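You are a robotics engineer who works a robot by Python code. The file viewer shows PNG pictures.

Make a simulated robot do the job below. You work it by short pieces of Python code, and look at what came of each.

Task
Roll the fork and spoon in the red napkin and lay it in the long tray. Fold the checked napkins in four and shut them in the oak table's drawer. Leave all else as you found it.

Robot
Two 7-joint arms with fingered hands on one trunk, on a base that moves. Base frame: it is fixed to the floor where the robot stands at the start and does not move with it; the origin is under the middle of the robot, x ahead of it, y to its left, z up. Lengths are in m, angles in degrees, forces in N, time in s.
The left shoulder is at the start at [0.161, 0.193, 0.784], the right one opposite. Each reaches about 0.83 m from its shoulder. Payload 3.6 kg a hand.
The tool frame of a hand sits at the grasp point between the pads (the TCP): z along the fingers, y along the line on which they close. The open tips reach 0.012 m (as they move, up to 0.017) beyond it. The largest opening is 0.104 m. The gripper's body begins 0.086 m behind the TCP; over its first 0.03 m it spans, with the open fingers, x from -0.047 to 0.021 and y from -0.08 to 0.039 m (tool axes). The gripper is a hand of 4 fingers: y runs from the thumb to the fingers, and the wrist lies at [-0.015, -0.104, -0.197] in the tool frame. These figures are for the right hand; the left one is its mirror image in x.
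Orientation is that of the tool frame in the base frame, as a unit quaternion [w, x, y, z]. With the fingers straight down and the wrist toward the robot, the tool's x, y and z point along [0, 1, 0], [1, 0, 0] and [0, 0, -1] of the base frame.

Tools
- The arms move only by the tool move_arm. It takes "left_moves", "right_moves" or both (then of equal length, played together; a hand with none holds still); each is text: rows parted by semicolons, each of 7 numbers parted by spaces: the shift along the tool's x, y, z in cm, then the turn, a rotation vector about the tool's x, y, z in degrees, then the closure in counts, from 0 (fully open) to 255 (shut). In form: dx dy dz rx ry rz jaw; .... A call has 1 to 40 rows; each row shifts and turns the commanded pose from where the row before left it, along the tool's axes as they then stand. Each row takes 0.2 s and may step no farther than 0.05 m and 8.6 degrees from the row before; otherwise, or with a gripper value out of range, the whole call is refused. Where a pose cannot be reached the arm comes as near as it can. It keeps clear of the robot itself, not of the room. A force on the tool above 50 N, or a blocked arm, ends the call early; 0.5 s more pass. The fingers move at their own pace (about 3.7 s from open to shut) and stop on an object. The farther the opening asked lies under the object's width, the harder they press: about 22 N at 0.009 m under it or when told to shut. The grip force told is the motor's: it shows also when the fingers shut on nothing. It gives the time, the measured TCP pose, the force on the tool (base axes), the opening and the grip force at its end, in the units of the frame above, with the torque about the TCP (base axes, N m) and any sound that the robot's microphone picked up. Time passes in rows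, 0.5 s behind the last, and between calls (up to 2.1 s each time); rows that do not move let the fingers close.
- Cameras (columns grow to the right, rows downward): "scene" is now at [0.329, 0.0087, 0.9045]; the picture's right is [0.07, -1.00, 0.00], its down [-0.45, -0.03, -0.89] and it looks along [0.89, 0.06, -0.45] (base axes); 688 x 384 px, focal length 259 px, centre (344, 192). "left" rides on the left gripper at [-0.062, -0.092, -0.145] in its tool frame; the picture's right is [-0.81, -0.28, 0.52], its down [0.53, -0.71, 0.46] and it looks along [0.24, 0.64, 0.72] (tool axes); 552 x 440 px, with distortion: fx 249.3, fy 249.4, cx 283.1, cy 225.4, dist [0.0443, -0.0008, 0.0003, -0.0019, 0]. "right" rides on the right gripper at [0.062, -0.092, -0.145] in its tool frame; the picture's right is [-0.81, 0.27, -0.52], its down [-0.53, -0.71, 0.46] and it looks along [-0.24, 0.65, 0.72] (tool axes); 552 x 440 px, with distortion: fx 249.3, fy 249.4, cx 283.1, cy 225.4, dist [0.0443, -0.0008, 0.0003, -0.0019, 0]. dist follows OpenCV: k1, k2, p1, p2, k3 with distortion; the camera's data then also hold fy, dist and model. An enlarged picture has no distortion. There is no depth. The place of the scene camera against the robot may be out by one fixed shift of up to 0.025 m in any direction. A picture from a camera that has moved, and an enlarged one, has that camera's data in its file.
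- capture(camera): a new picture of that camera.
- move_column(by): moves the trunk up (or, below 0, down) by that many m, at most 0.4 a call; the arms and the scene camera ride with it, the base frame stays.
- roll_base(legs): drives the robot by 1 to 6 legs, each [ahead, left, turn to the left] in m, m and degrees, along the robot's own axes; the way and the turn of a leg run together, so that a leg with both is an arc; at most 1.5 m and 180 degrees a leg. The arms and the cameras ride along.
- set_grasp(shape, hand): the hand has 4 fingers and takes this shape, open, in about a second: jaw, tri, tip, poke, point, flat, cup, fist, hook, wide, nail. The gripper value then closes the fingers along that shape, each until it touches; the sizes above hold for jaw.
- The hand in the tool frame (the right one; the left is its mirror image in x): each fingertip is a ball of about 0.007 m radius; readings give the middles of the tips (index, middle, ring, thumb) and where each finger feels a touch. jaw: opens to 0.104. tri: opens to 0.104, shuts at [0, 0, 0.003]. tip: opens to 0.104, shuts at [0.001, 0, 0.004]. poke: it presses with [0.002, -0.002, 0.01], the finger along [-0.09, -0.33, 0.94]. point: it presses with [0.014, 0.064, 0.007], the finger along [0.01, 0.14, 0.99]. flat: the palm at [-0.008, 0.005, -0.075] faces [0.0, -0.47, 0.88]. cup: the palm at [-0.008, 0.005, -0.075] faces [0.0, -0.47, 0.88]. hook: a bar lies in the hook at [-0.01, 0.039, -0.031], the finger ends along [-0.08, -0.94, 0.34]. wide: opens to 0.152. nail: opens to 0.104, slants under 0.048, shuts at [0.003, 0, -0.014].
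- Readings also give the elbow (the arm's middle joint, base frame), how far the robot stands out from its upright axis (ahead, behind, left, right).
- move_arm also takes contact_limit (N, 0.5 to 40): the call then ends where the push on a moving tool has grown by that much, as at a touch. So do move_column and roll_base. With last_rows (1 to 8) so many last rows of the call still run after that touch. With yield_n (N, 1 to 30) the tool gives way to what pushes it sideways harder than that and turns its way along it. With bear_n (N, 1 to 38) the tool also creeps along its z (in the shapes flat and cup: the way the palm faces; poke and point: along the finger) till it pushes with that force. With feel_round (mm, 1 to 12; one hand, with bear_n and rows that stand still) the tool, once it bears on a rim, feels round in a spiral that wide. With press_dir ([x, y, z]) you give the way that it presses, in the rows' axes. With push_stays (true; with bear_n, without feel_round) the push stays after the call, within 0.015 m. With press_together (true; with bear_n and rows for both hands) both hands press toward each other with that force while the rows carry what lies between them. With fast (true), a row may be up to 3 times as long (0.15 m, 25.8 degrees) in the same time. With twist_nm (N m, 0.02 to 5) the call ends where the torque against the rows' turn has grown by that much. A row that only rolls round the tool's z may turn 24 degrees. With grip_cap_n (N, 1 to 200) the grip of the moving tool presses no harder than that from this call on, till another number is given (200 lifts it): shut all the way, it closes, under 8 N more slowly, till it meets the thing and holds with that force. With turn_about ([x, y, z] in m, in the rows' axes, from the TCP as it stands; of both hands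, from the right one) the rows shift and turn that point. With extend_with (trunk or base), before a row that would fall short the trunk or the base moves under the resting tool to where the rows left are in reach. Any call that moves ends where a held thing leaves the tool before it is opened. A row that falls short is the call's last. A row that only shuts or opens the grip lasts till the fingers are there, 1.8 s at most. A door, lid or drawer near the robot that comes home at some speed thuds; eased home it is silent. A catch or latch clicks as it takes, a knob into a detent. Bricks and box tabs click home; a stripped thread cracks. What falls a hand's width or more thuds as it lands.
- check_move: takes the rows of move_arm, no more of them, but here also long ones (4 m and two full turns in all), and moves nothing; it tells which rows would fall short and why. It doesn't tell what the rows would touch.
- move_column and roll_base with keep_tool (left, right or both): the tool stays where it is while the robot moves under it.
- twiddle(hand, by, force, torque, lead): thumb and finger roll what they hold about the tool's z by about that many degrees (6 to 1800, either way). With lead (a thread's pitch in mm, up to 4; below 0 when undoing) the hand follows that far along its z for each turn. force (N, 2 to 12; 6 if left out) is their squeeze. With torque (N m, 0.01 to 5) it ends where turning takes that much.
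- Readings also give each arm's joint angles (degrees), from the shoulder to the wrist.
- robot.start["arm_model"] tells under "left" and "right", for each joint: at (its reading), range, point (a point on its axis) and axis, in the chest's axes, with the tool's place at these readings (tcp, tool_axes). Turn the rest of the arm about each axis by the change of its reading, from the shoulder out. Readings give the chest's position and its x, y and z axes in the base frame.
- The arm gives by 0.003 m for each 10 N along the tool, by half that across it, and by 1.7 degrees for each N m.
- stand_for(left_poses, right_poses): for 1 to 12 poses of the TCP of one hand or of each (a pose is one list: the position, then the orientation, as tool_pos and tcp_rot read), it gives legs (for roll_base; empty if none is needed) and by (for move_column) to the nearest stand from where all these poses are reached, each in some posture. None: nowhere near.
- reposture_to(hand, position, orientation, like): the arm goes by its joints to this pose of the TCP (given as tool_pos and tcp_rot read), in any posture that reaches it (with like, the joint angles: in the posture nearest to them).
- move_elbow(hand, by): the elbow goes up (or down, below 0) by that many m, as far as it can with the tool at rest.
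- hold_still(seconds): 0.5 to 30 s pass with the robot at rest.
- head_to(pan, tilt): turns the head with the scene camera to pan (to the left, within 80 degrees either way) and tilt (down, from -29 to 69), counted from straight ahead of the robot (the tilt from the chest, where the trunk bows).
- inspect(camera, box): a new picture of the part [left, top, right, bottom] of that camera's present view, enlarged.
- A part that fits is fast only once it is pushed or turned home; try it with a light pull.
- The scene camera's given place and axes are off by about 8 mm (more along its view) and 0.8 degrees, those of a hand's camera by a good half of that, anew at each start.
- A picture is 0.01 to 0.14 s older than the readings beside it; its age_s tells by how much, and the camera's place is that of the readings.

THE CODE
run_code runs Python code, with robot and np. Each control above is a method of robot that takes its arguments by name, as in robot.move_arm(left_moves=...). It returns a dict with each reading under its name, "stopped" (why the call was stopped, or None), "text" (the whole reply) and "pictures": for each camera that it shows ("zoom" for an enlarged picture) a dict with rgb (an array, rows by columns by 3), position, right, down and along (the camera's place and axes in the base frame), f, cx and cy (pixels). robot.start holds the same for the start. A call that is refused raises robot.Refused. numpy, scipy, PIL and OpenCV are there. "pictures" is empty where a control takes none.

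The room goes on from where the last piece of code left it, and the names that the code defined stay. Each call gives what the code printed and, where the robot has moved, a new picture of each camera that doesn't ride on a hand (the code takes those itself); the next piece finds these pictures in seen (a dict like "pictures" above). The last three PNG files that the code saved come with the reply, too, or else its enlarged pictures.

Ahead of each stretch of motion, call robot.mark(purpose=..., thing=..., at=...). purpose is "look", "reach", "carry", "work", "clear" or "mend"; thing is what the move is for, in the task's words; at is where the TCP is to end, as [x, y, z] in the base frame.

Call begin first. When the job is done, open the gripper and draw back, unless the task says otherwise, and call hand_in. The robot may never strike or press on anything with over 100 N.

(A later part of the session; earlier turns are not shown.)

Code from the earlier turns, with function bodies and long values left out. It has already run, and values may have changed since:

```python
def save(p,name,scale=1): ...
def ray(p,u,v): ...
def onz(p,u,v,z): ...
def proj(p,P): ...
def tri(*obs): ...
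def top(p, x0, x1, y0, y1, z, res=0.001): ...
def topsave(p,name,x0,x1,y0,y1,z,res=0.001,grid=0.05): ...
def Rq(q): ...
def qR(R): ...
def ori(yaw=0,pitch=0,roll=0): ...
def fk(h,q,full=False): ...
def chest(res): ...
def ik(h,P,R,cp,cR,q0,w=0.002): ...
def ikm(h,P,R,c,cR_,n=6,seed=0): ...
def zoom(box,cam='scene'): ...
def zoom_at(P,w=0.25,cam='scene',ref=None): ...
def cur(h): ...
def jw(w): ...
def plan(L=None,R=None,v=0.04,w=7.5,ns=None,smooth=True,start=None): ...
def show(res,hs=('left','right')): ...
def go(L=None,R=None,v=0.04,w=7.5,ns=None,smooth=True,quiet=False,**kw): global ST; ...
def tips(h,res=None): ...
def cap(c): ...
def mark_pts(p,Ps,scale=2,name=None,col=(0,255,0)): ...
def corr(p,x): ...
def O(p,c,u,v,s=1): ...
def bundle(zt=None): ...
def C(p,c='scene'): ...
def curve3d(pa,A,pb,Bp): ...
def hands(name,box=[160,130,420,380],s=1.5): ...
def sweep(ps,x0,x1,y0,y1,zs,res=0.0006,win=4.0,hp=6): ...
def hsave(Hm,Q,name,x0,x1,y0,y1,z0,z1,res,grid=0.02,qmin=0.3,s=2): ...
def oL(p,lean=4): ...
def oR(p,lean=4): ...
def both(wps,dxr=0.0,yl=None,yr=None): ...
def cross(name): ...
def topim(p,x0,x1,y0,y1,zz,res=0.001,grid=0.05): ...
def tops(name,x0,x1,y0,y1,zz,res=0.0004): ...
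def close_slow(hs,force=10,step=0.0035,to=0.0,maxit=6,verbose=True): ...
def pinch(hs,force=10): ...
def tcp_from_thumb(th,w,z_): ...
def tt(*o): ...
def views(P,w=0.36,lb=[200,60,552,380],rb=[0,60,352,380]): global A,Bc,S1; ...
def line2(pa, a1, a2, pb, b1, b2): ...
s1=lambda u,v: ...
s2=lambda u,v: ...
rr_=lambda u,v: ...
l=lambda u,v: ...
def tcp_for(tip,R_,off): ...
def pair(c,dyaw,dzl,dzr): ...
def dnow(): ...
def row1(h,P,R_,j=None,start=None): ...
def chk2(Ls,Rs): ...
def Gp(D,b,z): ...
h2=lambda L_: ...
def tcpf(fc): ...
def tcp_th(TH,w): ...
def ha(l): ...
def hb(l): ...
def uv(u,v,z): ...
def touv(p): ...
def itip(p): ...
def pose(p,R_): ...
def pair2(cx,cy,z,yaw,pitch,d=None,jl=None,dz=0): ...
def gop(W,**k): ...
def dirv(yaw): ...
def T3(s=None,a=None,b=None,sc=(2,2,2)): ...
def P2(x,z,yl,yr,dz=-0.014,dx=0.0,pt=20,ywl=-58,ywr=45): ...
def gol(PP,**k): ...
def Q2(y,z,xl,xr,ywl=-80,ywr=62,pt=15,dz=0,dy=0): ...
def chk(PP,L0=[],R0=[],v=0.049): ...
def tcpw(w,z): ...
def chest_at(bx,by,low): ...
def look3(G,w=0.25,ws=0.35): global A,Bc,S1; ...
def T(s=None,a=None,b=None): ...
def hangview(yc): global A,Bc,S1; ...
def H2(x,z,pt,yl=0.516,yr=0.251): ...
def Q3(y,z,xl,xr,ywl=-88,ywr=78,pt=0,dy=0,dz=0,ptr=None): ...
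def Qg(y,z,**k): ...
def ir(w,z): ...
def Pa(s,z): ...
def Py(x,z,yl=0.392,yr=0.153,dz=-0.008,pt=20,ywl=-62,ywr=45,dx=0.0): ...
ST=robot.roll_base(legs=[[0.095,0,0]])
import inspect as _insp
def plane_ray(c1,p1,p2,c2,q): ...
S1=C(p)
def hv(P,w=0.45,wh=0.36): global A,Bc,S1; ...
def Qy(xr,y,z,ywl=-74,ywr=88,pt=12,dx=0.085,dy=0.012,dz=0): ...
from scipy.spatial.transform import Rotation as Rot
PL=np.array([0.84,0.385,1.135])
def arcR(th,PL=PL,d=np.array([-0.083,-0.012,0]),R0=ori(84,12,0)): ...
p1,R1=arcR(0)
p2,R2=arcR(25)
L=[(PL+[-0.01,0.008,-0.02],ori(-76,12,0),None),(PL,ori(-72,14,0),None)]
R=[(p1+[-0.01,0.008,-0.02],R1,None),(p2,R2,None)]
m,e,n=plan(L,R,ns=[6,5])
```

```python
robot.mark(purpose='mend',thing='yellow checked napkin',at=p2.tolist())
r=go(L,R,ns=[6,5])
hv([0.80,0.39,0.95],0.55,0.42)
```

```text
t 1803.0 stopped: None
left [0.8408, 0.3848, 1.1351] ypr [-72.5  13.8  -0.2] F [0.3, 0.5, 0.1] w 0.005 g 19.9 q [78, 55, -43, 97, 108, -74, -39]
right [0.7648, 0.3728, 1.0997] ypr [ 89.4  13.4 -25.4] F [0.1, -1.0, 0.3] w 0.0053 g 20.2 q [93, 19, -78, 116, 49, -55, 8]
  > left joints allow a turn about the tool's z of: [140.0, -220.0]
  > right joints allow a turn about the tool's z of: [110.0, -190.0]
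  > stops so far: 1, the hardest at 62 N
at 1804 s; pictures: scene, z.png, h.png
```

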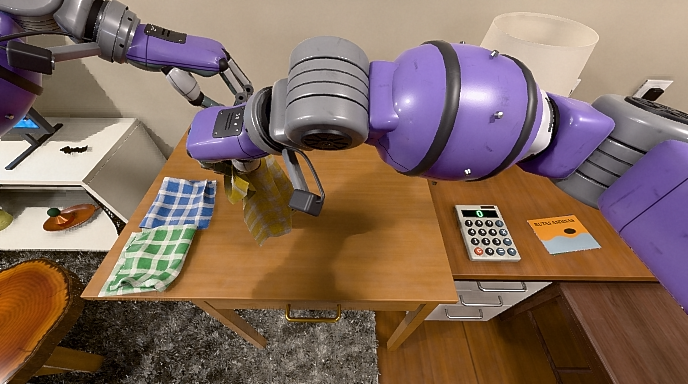

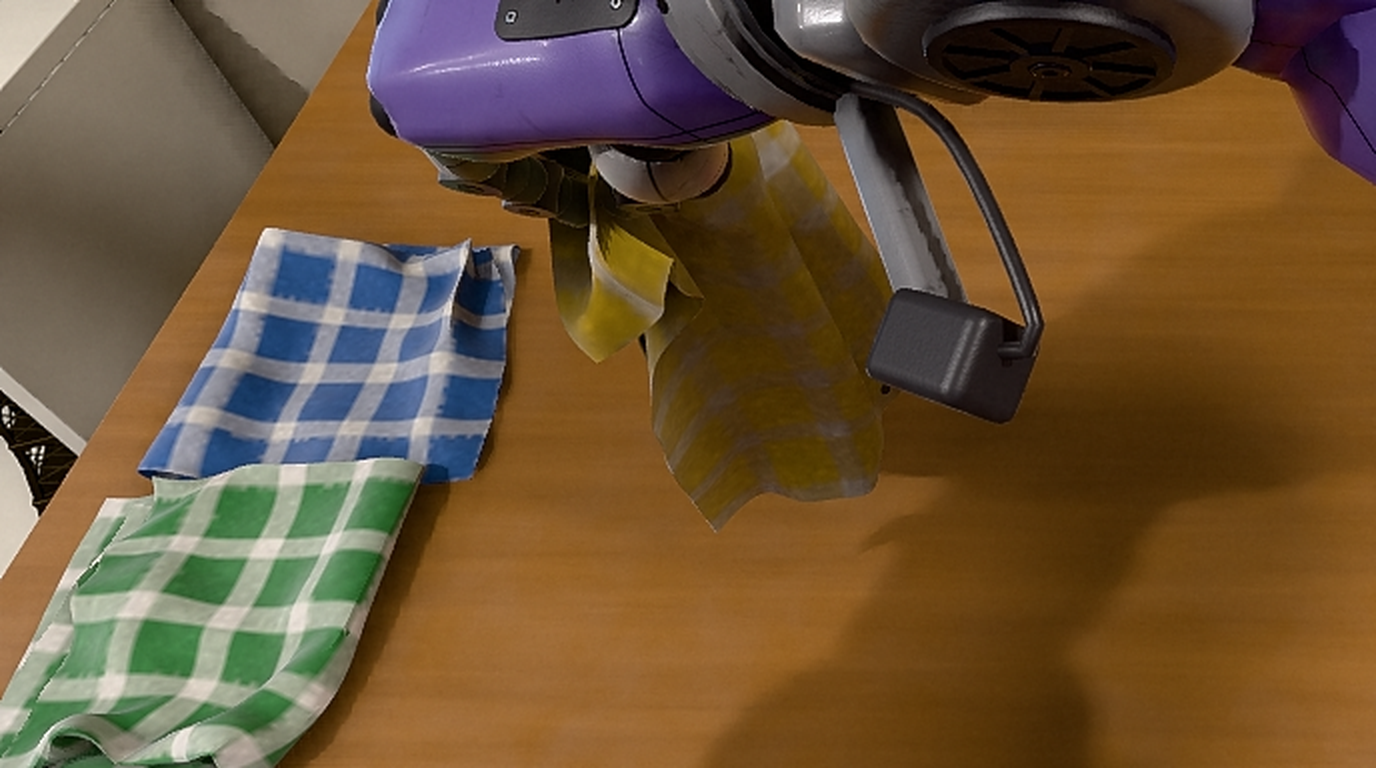

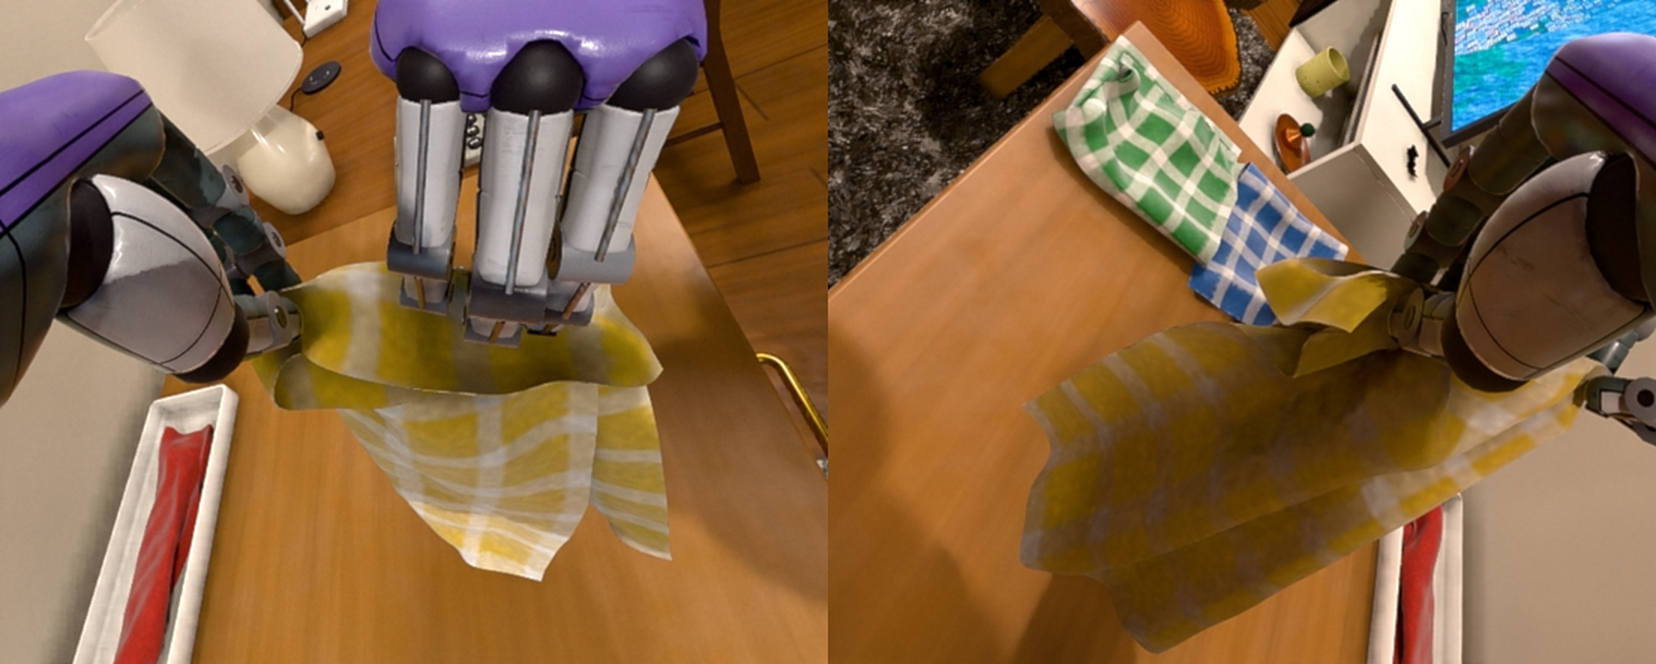

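```python
r=go(R=[(None,None,jw(0.04))],ns=[1],quiet=True)
r=go(R=[(p2+[-0.02,-0.02,0.012],None,jw(0.05)),([0.72,0.20,1.08],ori(60,25,-10),jw(0.06))],ns=[2,6])
show(ST,['left'])
hv([0.82,0.39,0.98],0.55,0.45)
```

```text
t 1807.7 stopped: None
right [0.723, 0.2365, 1.0917] ypr [ 65.3  23.4 -13.2] F [0.3, -1.3, 0.0] w 0.0594 g 0.1 q [77, 46, -69, 144, 35, -58, 32]
  > right hand out of reach, approached as far as the arm can: row 8 (row 8: joint 4 at its end (1 is at the shoulder); short by 0.038 m and 5.0 degrees)
  > right joints allow a turn about the tool's z of: [0.0, -260.0]
  > stops so far: 1, the hardest at 62 N
t 1807.7 stopped: None
left [0.841, 0.3858, 1.1347] ypr [-72.   13.8  -0.1] F [0.2, 0.5, 0.4] w 0.005 g 20.0 q [78, 55, -43, 97, 107, -73, -38]
  > right hand out of reach, approached as far as the arm can: row 8 (row 8: joint 4 at its end (1 is at the shoulder); short by 0.038 m and 5.0 degrees)
  > right joints allow a turn about the tool's z of: [0.0, -260.0]
  > stops so far: 1, the hardest at 62 N
at 1809 s; pictures: scene, z.png, h.png
```

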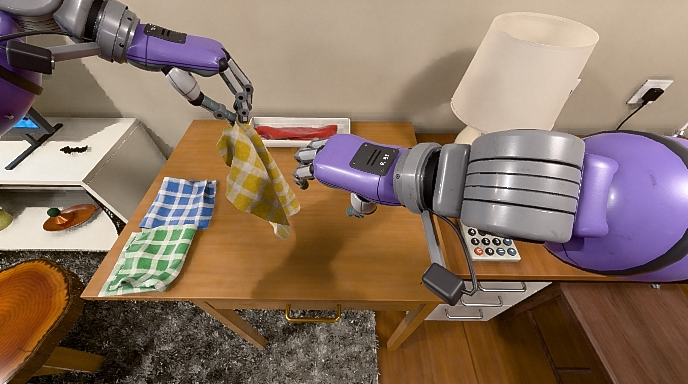

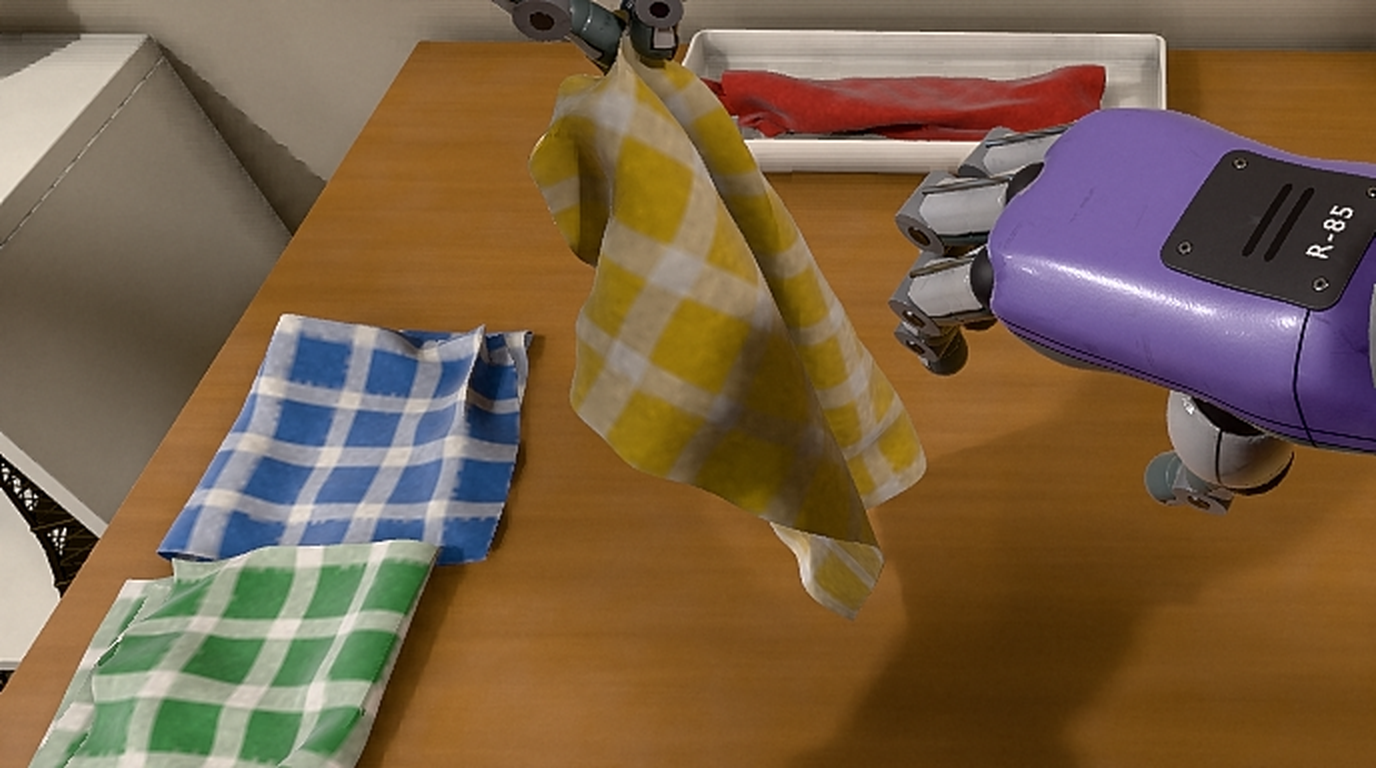

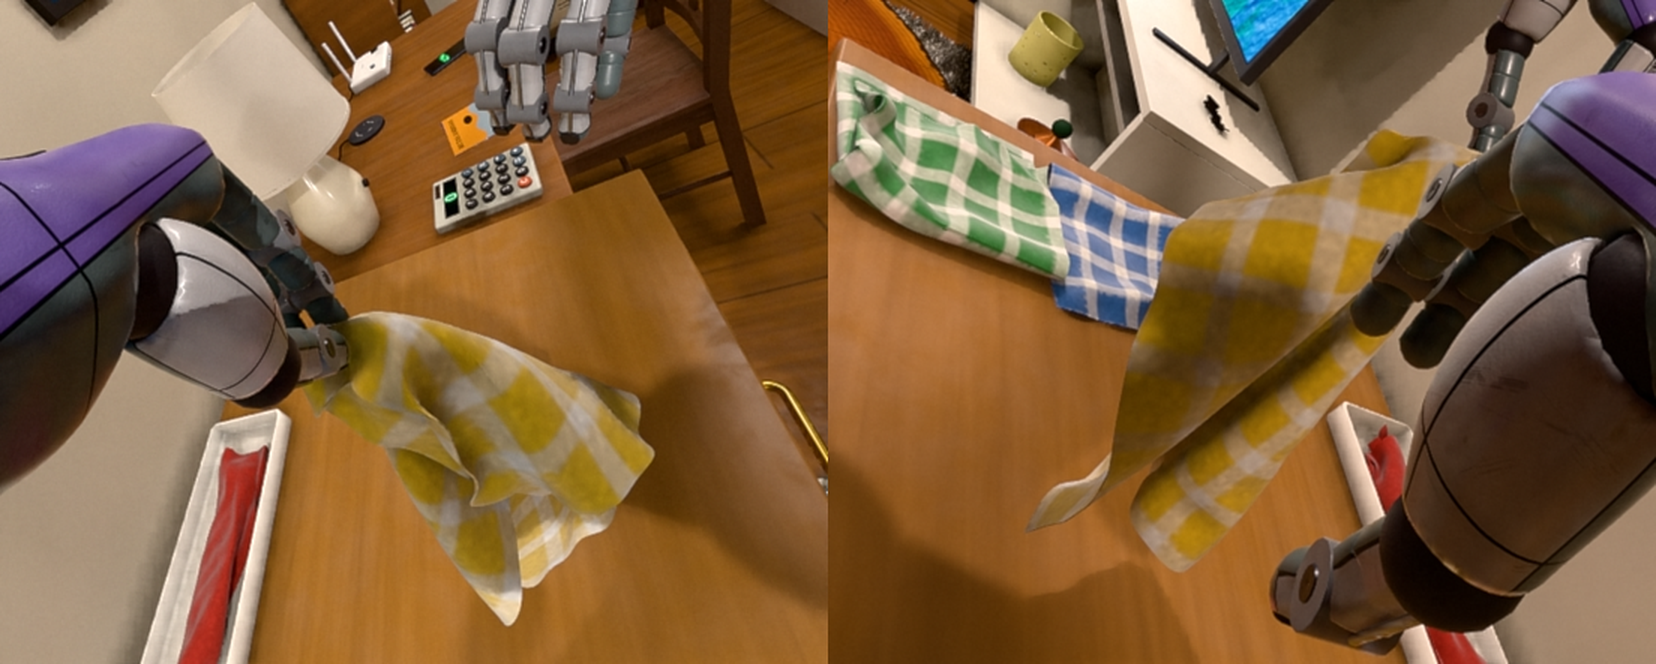

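```python
a=zoom([190,190,470,440],'left'); A2=C(a,'left'); save(a,'a.png',2.2)
p=zoom_at([0.82,0.40,1.05],0.2); save(p,'z.png',2); S2=C(p)
```

```text
at 1810 s; pictures: a.png, z.png
```

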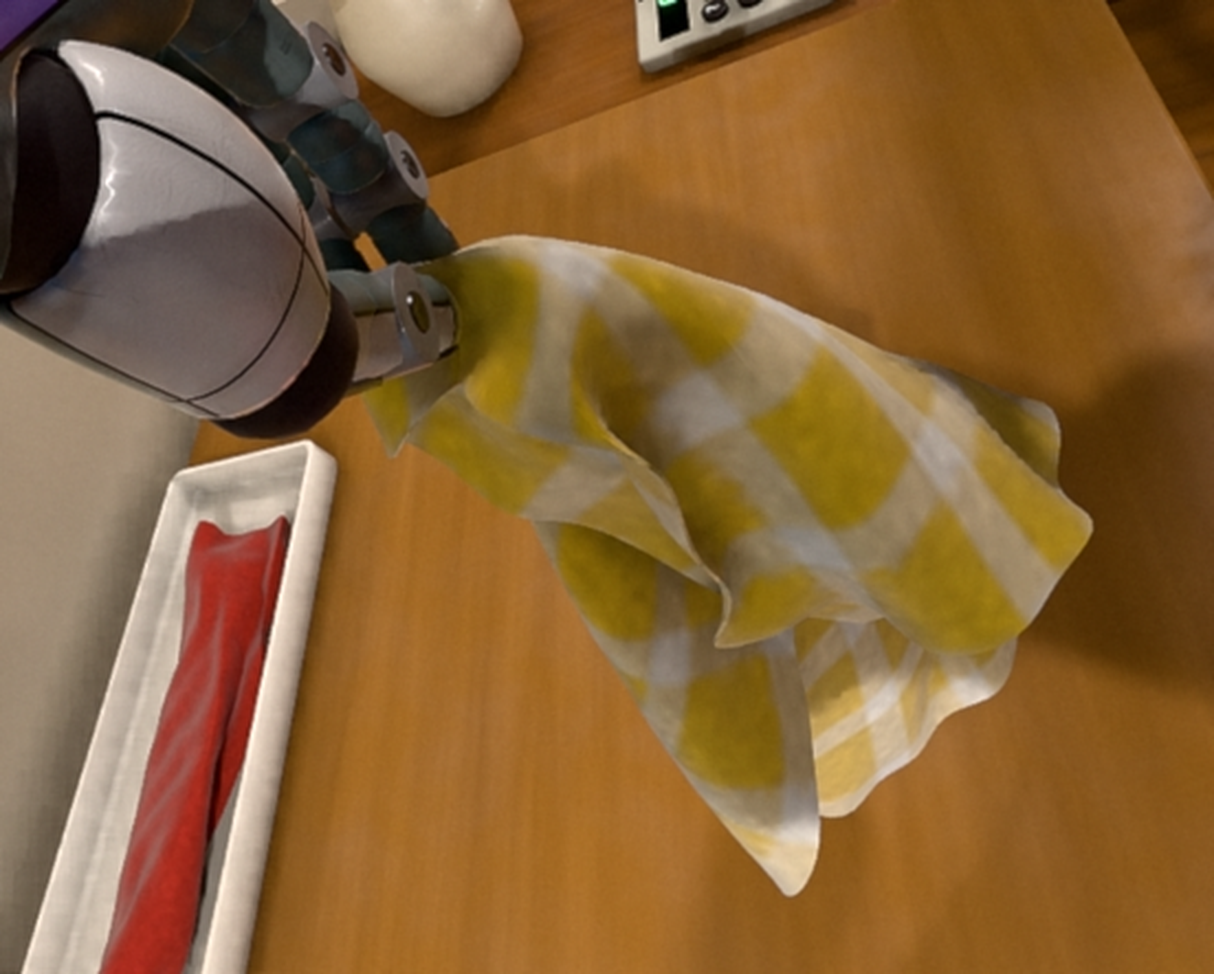

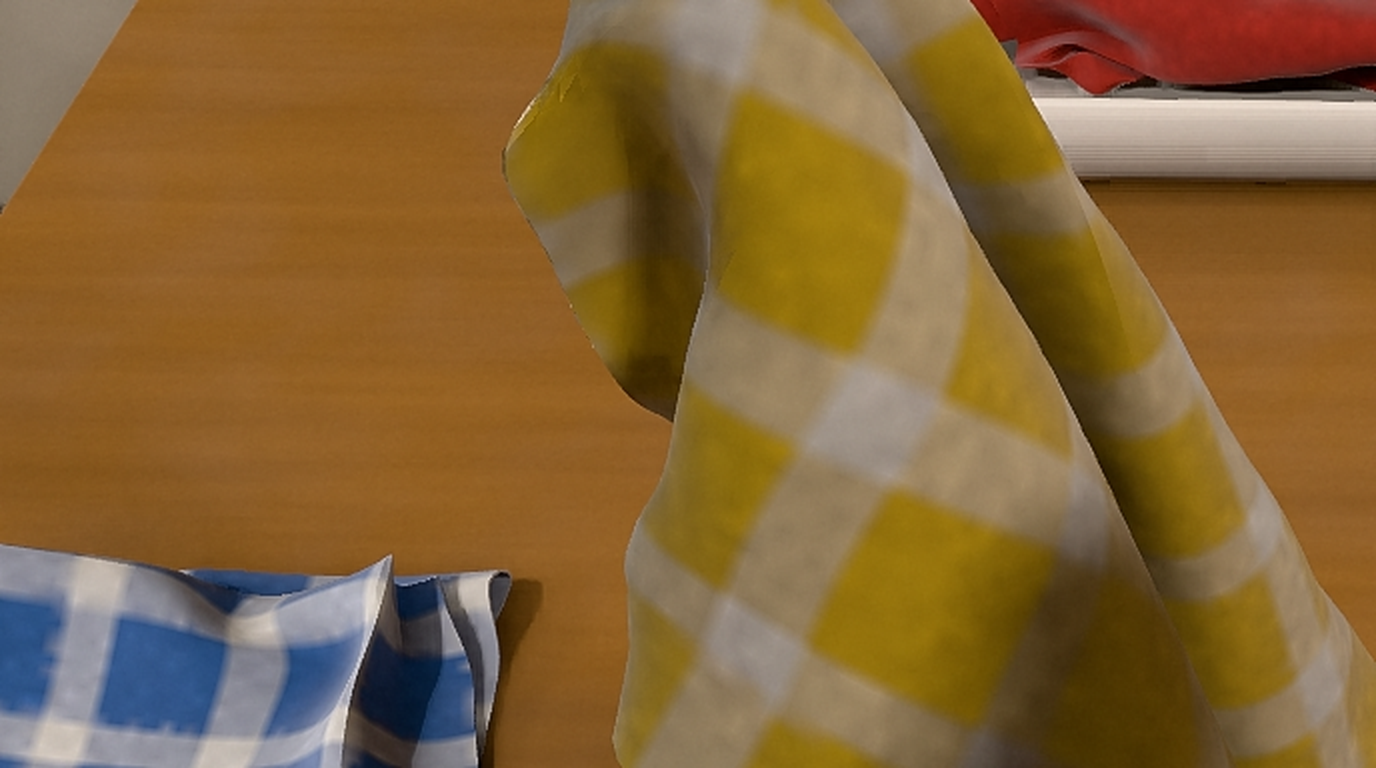

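```python
for yw,pt in [(-10,20),(0,20),(10,25)]:
    m,e,n=plan(L=[([0.88,0.38,1.135],ori(yw,pt,0),None)],R=[([0.82,0.13,1.04],ori(50,30,0),jw(0.06))]); print(yw,pt,n,robot.check_move(**m)['text'].split('\nleft fingertips')[0][:400])
print([l for l in ST['text'].split('\n') if l.startswith(('trunk','robot','stands','chest','head'))])
```

```text
-10 20 9 every row is in reach
0 20 10 every row is in reach
10 25 12 every row is in reach
['trunk travel left (down, up): [-0.491, 0.045]', 'robot x, y, heading: [0.3561, 0.2082, 0.7]', 'stands out: [0.54, 0.26, 0.52, 0.47]', 'chest position: [0.3741, 0.2066, 1.274]', 'chest axes: [[0.957, 0.0108, -0.2898], [-0.0114, 0.9999, -0.0003], [0.2898, 0.0036, 0.9571]]', 'head pan, tilt: [0.0, 50.0]']
at 1810 s; pictures: scene
```

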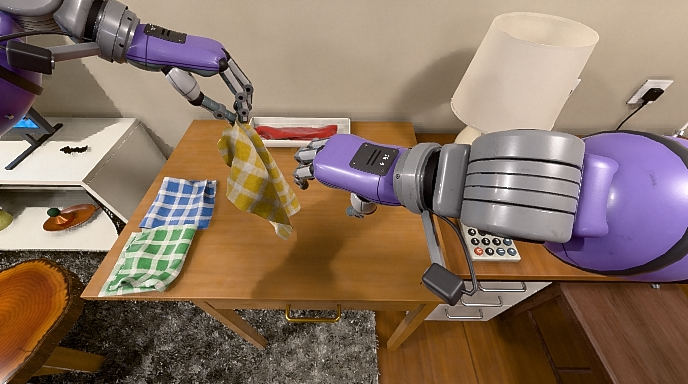

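```python
robot.mark(purpose='mend',thing='yellow checked napkin',at=[0.77,0.37,1.135])
r=go(L=[([0.88,0.37,1.135],ori(0,20,0),None)],R=[([0.82,0.13,1.04],ori(50,30,0),jw(0.06))],ns=[12])
ST=robot.roll_base(legs=[[-0.11,0,0]]); show(ST); print(ST['robot x, y, heading'] if 'robot x, y, heading' in ST else '')
G=np.array(ST['left_tool_pos'])+[0,0,-0.12]
hv(G,0.42,0.34)
```

```text
t 1812.6 stopped: None
left [0.8793, 0.3698, 1.1354] ypr [ 0.1 20.  -0.1] F [0.2, 0.3, 0.4] w 0.0048 g 19.9 q [77, 49, -51, 126, 32, -86, 59]
right [0.8198, 0.1297, 1.04] ypr [50.2 30.1  0. ] F [0.1, -1.1, 0.2] w 0.0594 g 0.1 q [70, 64, -70, 124, 51, -22, 21]
  > left joints allow a turn about the tool's z of: [230.0, -100.0]
  > right joints allow a turn about the tool's z of: [100.0, 0.0]
  > stops so far: 1, the hardest at 62 N
t 1814.5 stopped: None
left [0.7719, 0.3684, 1.1352] ypr [ 0.1 20.  -0.1] F [0.3, 0.5, 0.4] w 0.0048 g 20.1 q [77, 49, -51, 126, 32, -86, 59]
right [0.7128, 0.1286, 1.0403] ypr [50.2 30.1  0. ] F [0.3, -1.2, 0.4] w 0.0594 g 0.1 q [71, 64, -70, 124, 51, -22, 21]
  > stops so far: 1, the hardest at 62 N
[0.2449, 0.2074, 0.4]
at 1816 s; pictures: scene, z.png, h.png
```

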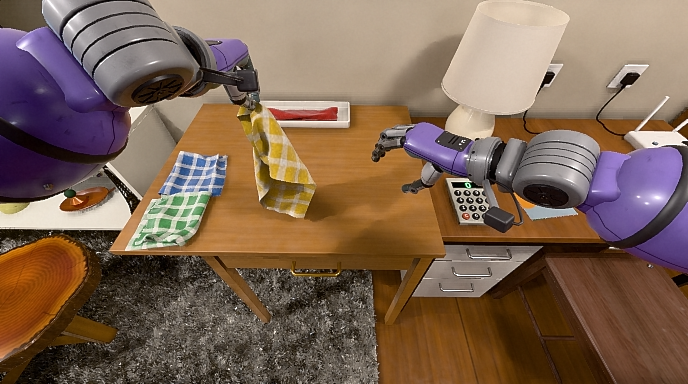

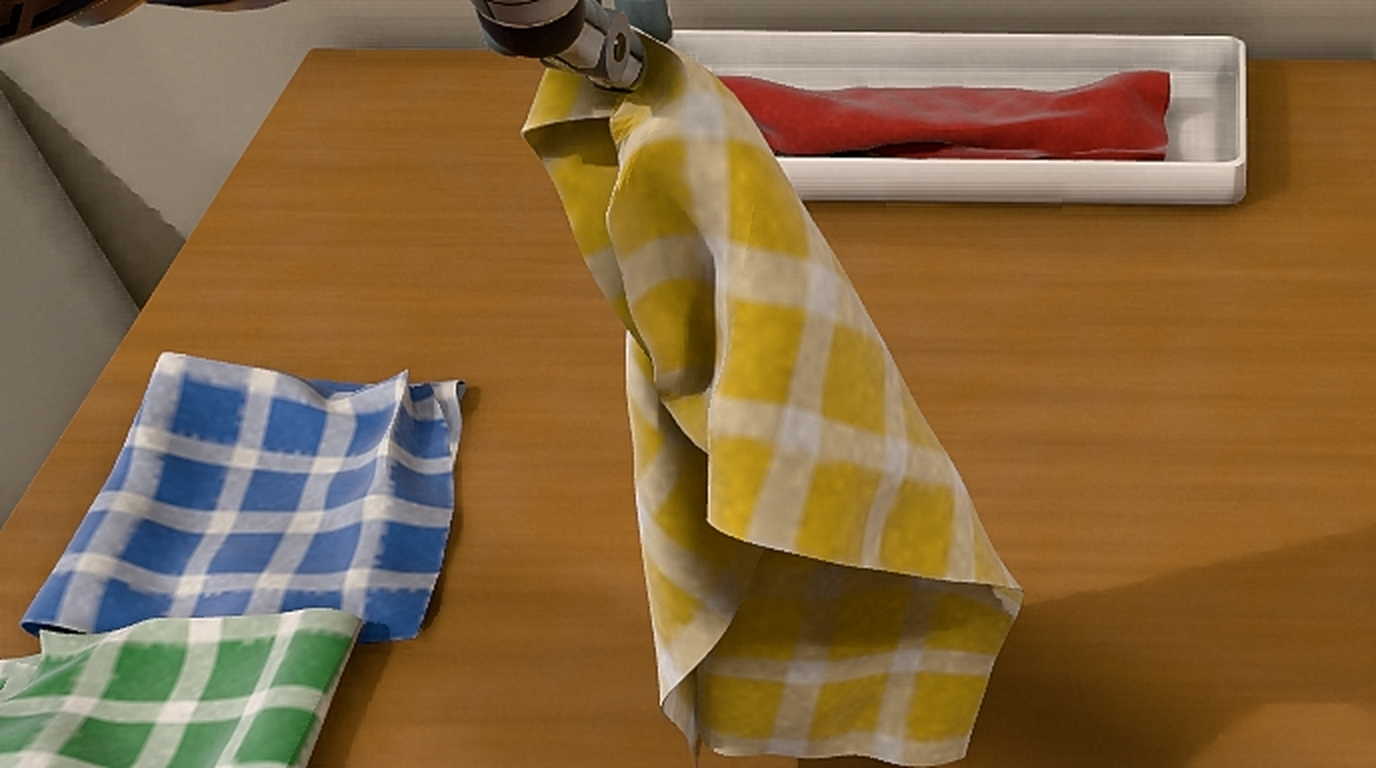

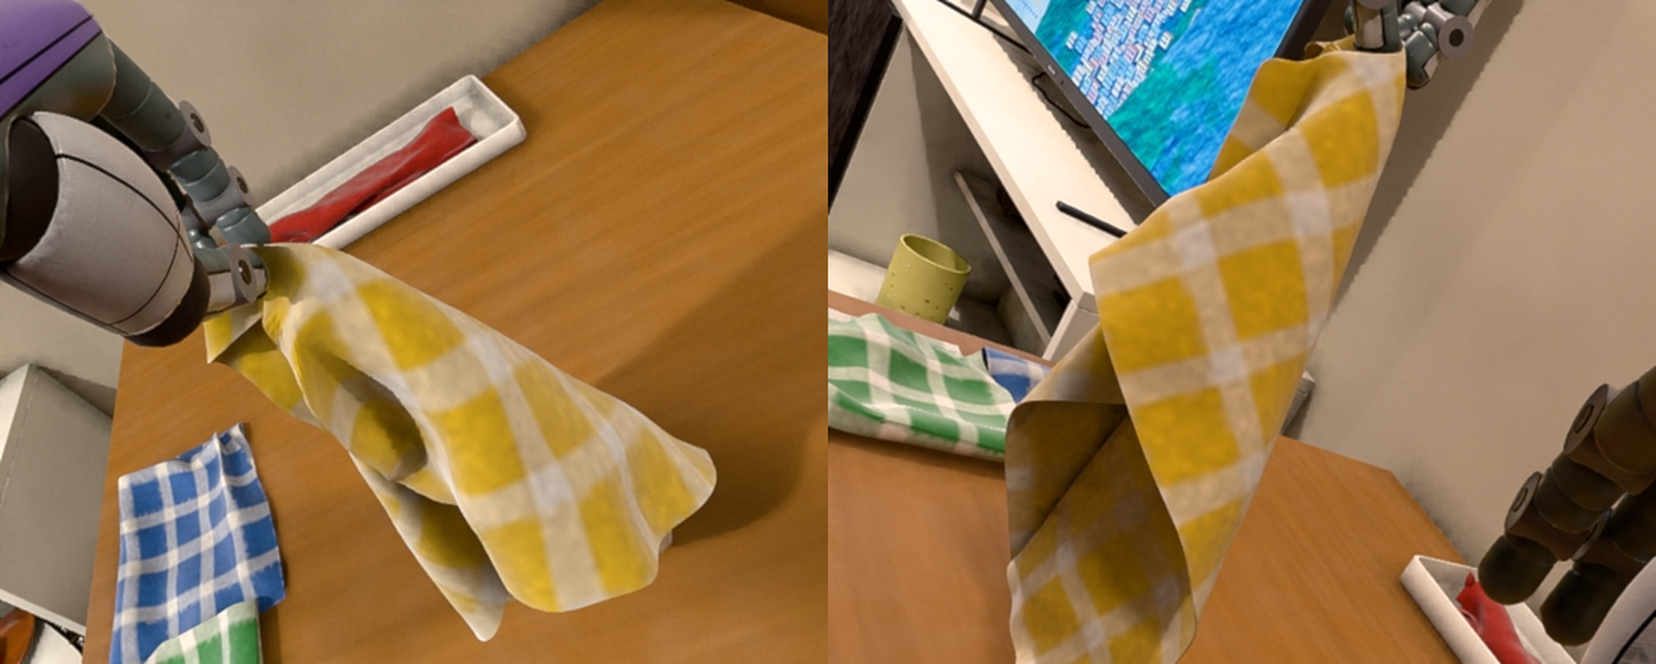

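```python
G=np.array([0.745,0.365,1.04])
a=zoom_at(G,0.17,'left'); A2=C(a,'left'); save(a,'a.png',2)
b=zoom_at(G+[0,0,-0.02],0.26,'right'); B2=C(b,'right'); save(b,'b.png',2)
p=zoom_at(G,0.26); save(p,'z.png',2); S2=C(p)
```

```text
at 1818 s; pictures: a.png, b.png, z.png
```

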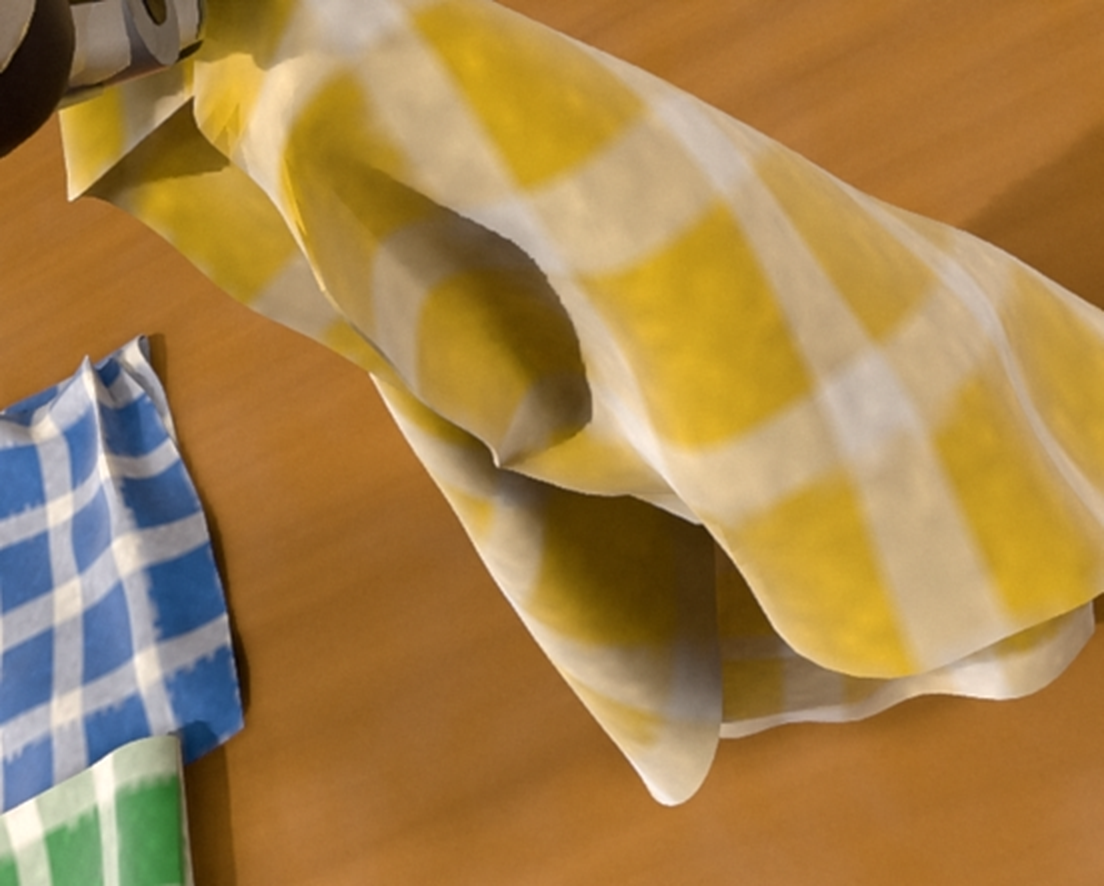

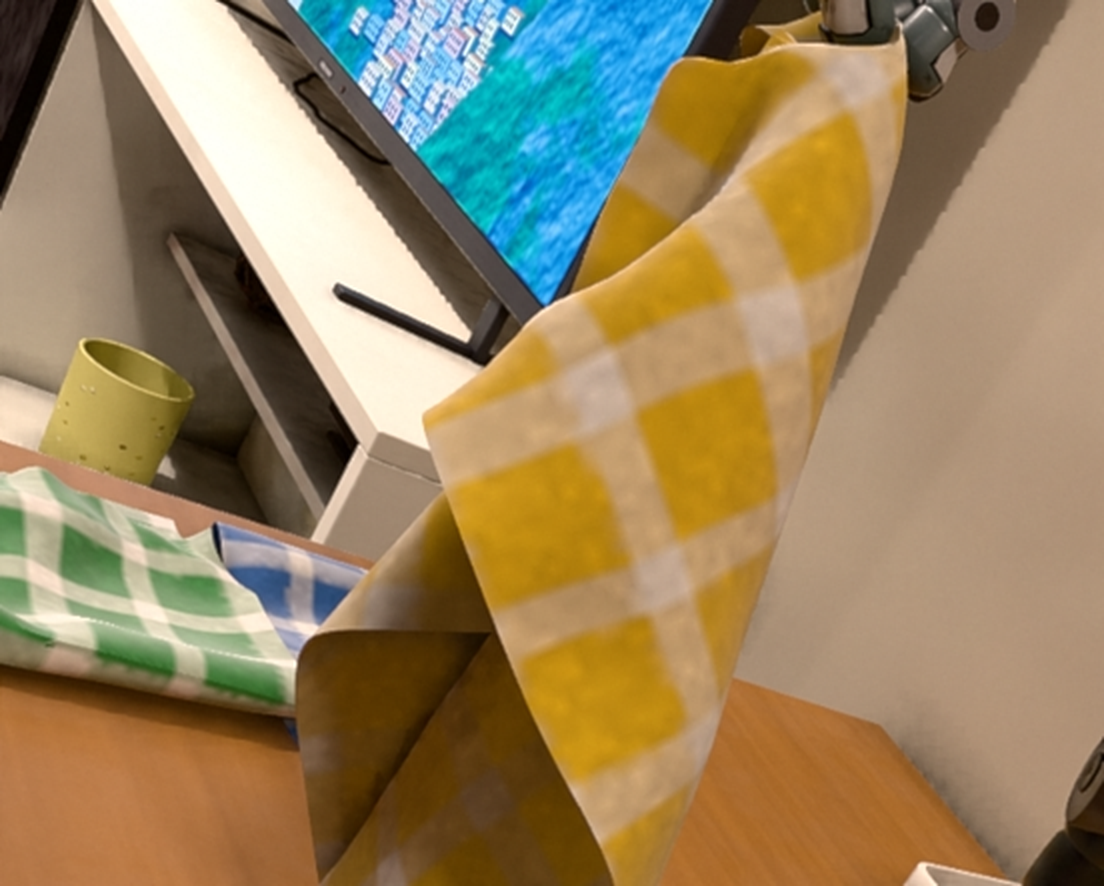

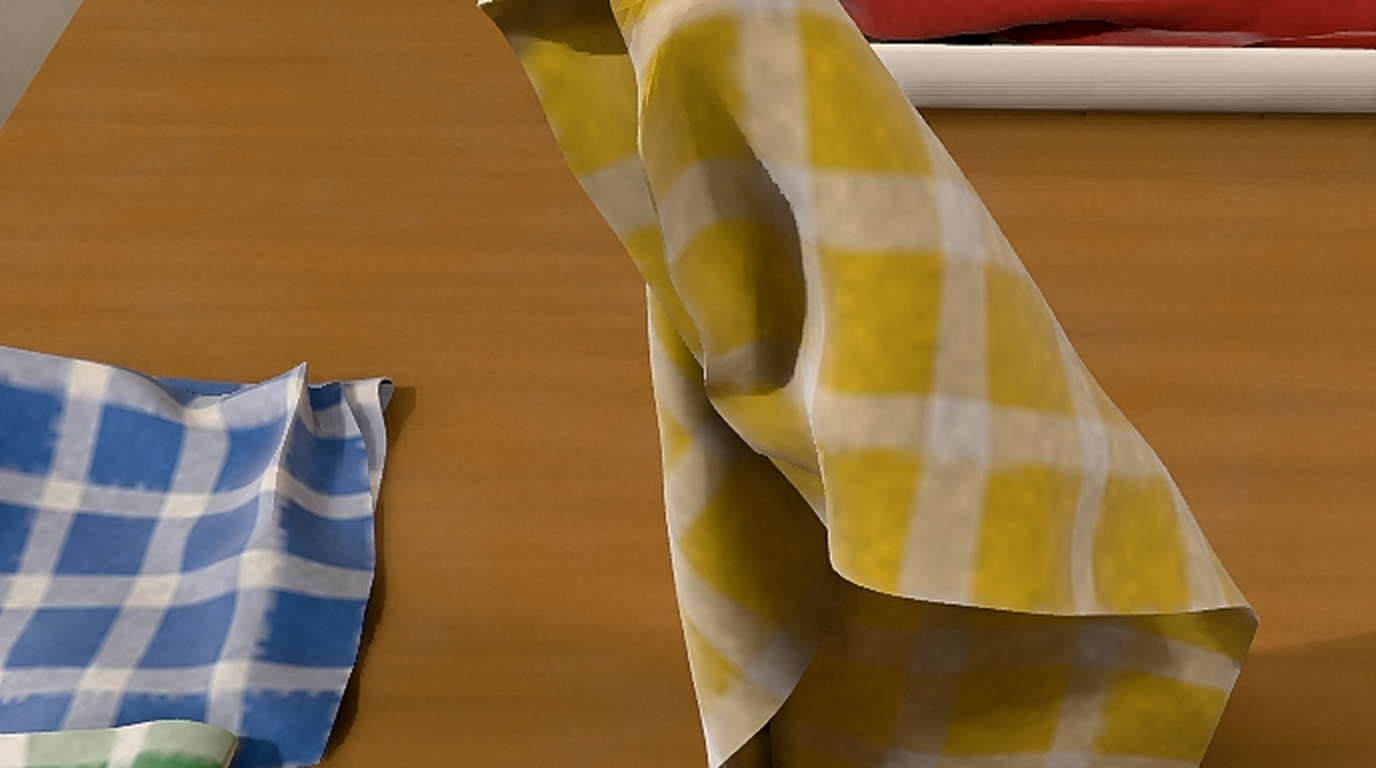

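```python
def T2(s=None,a=None,b=None):
    o=[]
    if s: o.append((S2,s[0]/2,s[1]/2))
    if a: o.append((A2,a[0]/2,a[1]/2))
    if b: o.append((B2,b[0]/2,b[1]/2))
    return tt(*o)
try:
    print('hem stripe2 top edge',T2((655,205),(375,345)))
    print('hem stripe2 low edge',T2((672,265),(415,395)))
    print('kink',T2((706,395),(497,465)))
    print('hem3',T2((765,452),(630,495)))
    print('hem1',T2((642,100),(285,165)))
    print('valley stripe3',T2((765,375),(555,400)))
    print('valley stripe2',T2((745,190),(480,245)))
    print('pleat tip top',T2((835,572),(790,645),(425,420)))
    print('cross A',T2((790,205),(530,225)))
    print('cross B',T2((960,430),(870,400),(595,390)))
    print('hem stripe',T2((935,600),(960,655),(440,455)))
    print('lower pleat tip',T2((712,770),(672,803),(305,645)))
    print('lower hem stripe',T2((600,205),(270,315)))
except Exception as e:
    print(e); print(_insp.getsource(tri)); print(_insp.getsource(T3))
```

```text
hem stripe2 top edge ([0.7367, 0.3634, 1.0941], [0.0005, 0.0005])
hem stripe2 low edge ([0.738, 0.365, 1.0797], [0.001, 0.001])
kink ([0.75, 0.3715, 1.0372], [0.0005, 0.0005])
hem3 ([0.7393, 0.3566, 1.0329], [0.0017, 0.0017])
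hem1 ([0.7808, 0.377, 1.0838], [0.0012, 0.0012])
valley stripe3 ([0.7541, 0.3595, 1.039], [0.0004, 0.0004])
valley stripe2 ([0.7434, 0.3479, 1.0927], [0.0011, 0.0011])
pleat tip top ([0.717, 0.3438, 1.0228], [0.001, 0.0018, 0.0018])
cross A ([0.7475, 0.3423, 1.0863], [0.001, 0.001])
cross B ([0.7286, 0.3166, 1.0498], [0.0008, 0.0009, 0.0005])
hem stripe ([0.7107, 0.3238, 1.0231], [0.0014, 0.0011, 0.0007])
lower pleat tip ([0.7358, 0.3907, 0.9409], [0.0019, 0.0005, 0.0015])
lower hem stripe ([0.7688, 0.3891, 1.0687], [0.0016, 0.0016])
at 1818 s; pictures: none, as the robot has not moved
```

```python
Lw=[([0.765,0.40,1.15],ori(-78,18,0),None)]; Rw=[([0.76,0.17,0.96],ori(5,5,45),jw(0.06))]
m,e,n=plan(Lw,Rw); print(n,robot.check_move(**m)['text'].split('\nleft fingertips')[0][:400])
for o in [(5,5,45),(20,10,45),(10,20,50),(0,0,60)]:
    R_=ori(*o); print(o,'z',np.round(R_.apply([0,0,1]),2),'y',np.round(R_.apply([0,1,0]),2),'wrist',np.round(R_.apply([-0.015,-0.104,-0.197]),3),'cam',np.round(R_.apply([0.062,-0.092,-0.145]),3))
```

```text
11 every row is in reach
(5, 5, 45) z [-0.    0.71 -0.7 ] y [0.99 0.09 0.09] wrist [-0.101 -0.159  0.119] cam [-0.099 -0.068  0.138]
(20, 10, 45) z [-0.13  0.71 -0.7 ] y [0.93 0.34 0.17] wrist [-0.066 -0.184  0.109] cam [-0.089 -0.095  0.128]
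(10, 20, 50) z [ 0.08  0.79 -0.6 ] y [0.93 0.16 0.34] wrist [-0.107 -0.182  0.073] cam [-0.12  -0.094  0.101]
(0, 0, 60) z [ 0.    0.87 -0.5 ] y [1. 0. 0.] wrist [-0.104 -0.178  0.086] cam [-0.092 -0.095  0.126]
at 1818 s; pictures: scene
```

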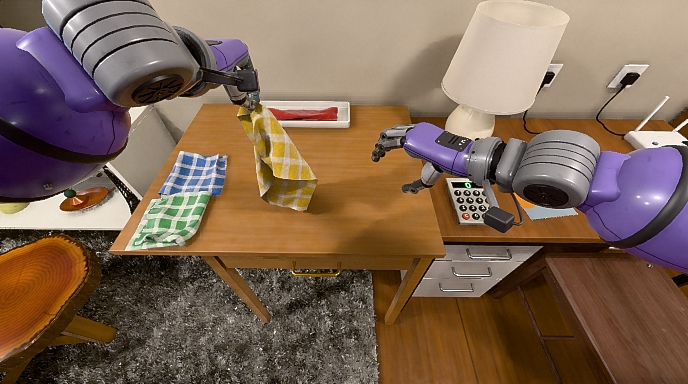

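```python
robot.mark(purpose='mend',thing='yellow checked napkin',at=[0.76,0.19,0.95])
r=go(Lw,[([0.76,0.19,0.95],ori(10,5,50),jw(0.06))],ns=[13])
ST=robot.hold_still(seconds=1.0)
hv([0.77,0.37,0.93],0.42,0.36)
```

```text
t 1821.2 stopped: None
left [0.7642, 0.3999, 1.1499] ypr [-77.8  18.3   0. ] F [0.3, 0.6, 0.4] w 0.0048 g 19.9 q [82, 50, -43, 82, 114, -80, -52]
right [0.7596, 0.1903, 0.95] ypr [10.   4.9 50.1] F [0.1, -1.1, 0.4] w 0.0594 g 0.1 q [61, 44, -66, 97, 71, -22, 45]
  > left joints allow a turn about the tool's z of: [110.0, -240.0]
  > right joints allow a turn about the tool's z of: [160.0, 0.0]
  > stops so far: 1, the hardest at 62 N
at 1822 s; pictures: scene, z.png, h.png
```

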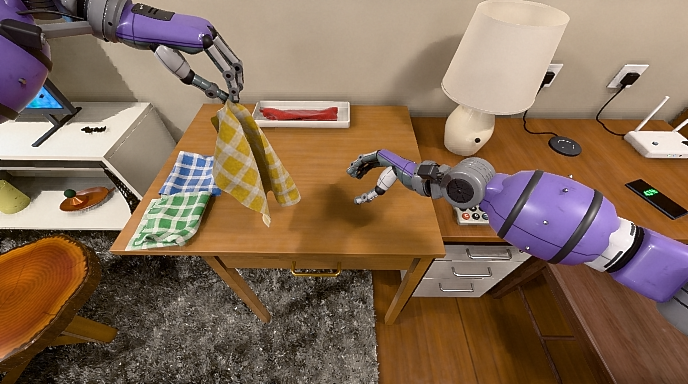

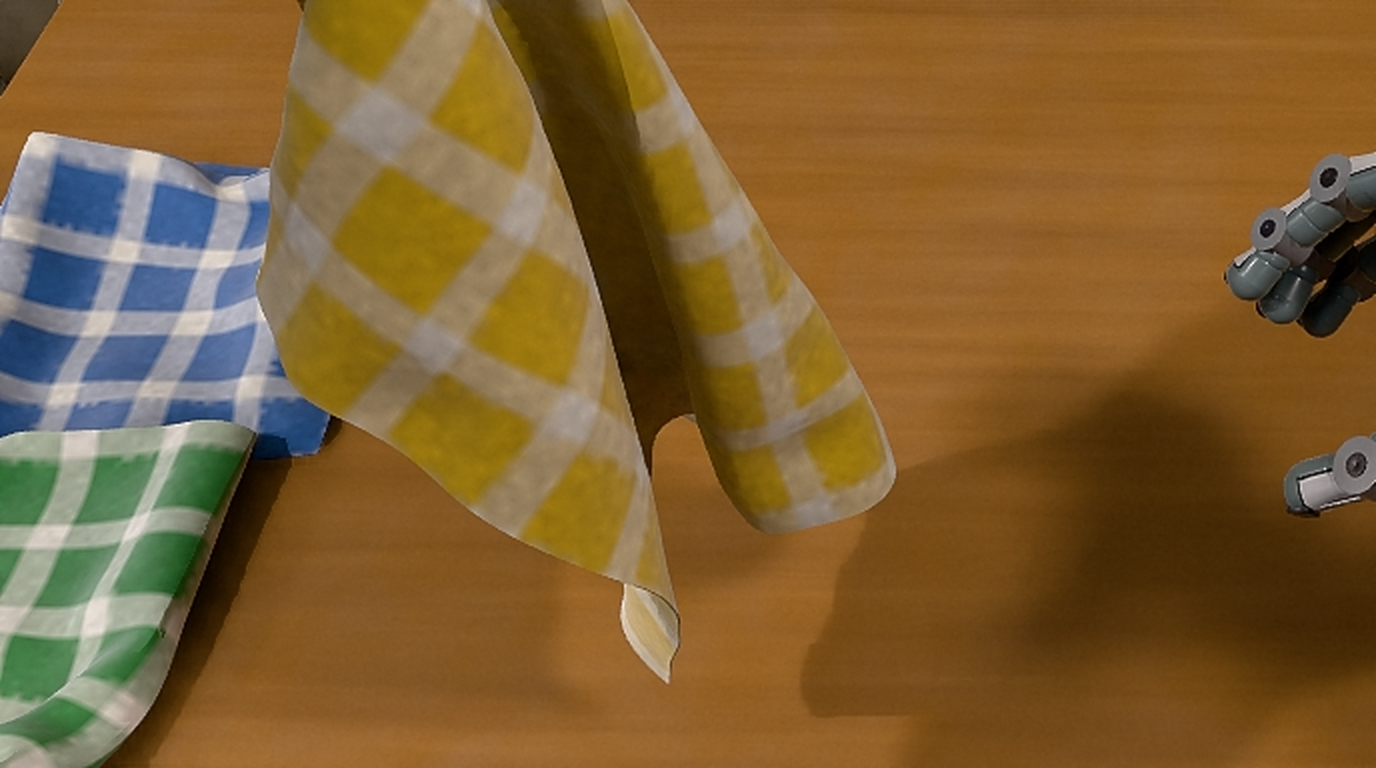

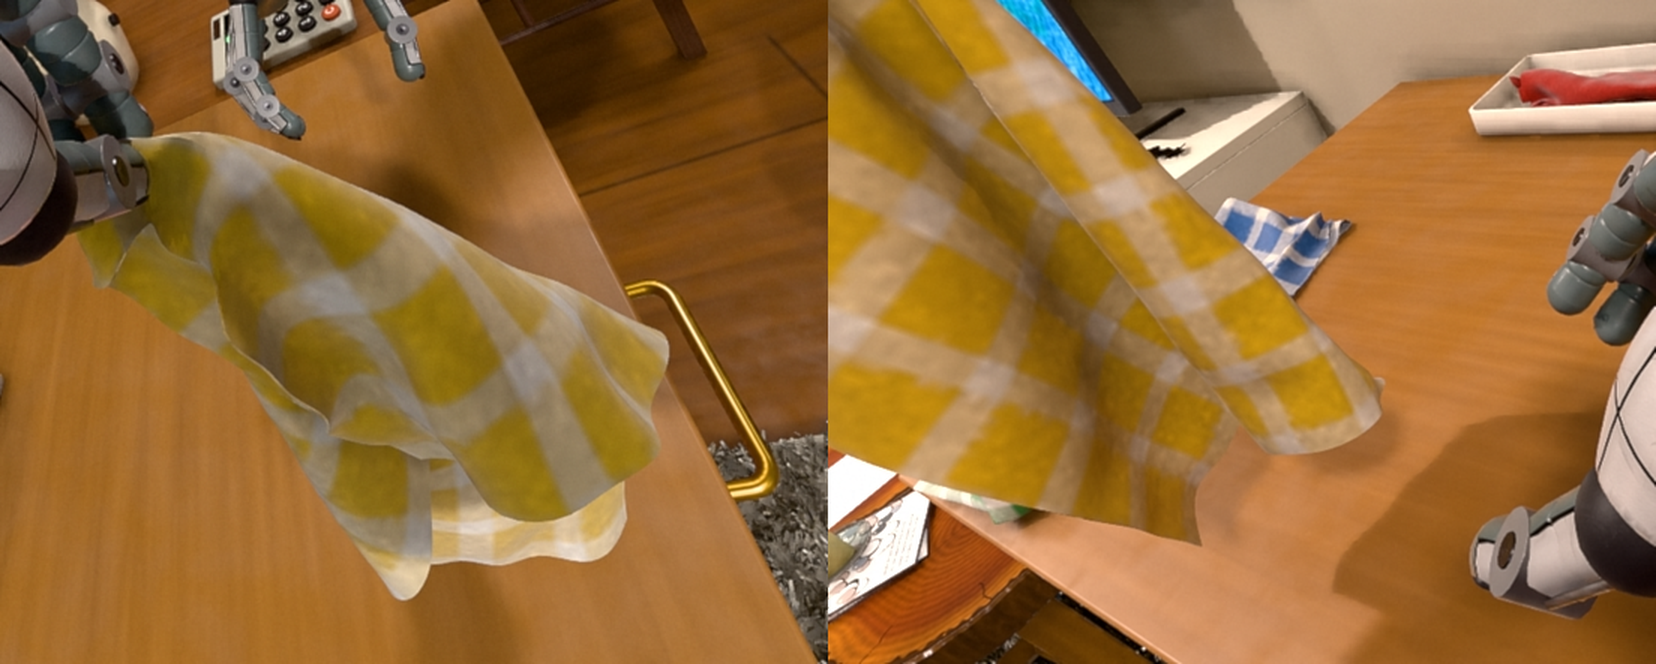

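```python
G=np.array([0.77,0.335,0.89])
b=zoom_at(G,0.14,'right'); B2=C(b,'right'); save(b,'b.png',2)
p=zoom_at(G,0.18); save(p,'z.png',2); S2=C(p)
print('s3 cross',T((785,428),None,(1237,372)),'s3 hem',T((810,512),None,(1285,442)))
print('s4 hem',T((888,470),None,(1372,405)),'s4 cross',T((850,385),None,(1318,345)))
print('s3 cross2',T((762,338),None,(1190,295)),'valley',T((690,415),None,(1230,410)))
print('corner',T((668,683),None,(1200,545)))
```

```text
s3 cross ([0.7593, 0.3461, 0.9247], [0.0006, 0.0006]) s3 hem ([0.7557, 0.3442, 0.8857], [0.0002, 0.0002])
s4 hem ([0.7853, 0.3243, 0.8758], [0.0034, 0.0034]) s4 cross ([0.7854, 0.3309, 0.9158], [0.0011, 0.0011])
s3 cross2 ([0.7643, 0.3474, 0.9608], [0.0007, 0.0007]) valley ([0.7659, 0.3784, 0.9037], [0.0119, 0.0119])
corner ([0.7143, 0.3907, 0.8473], [0.0001, 0.0001])
at 1822 s; pictures: b.png, z.png
```

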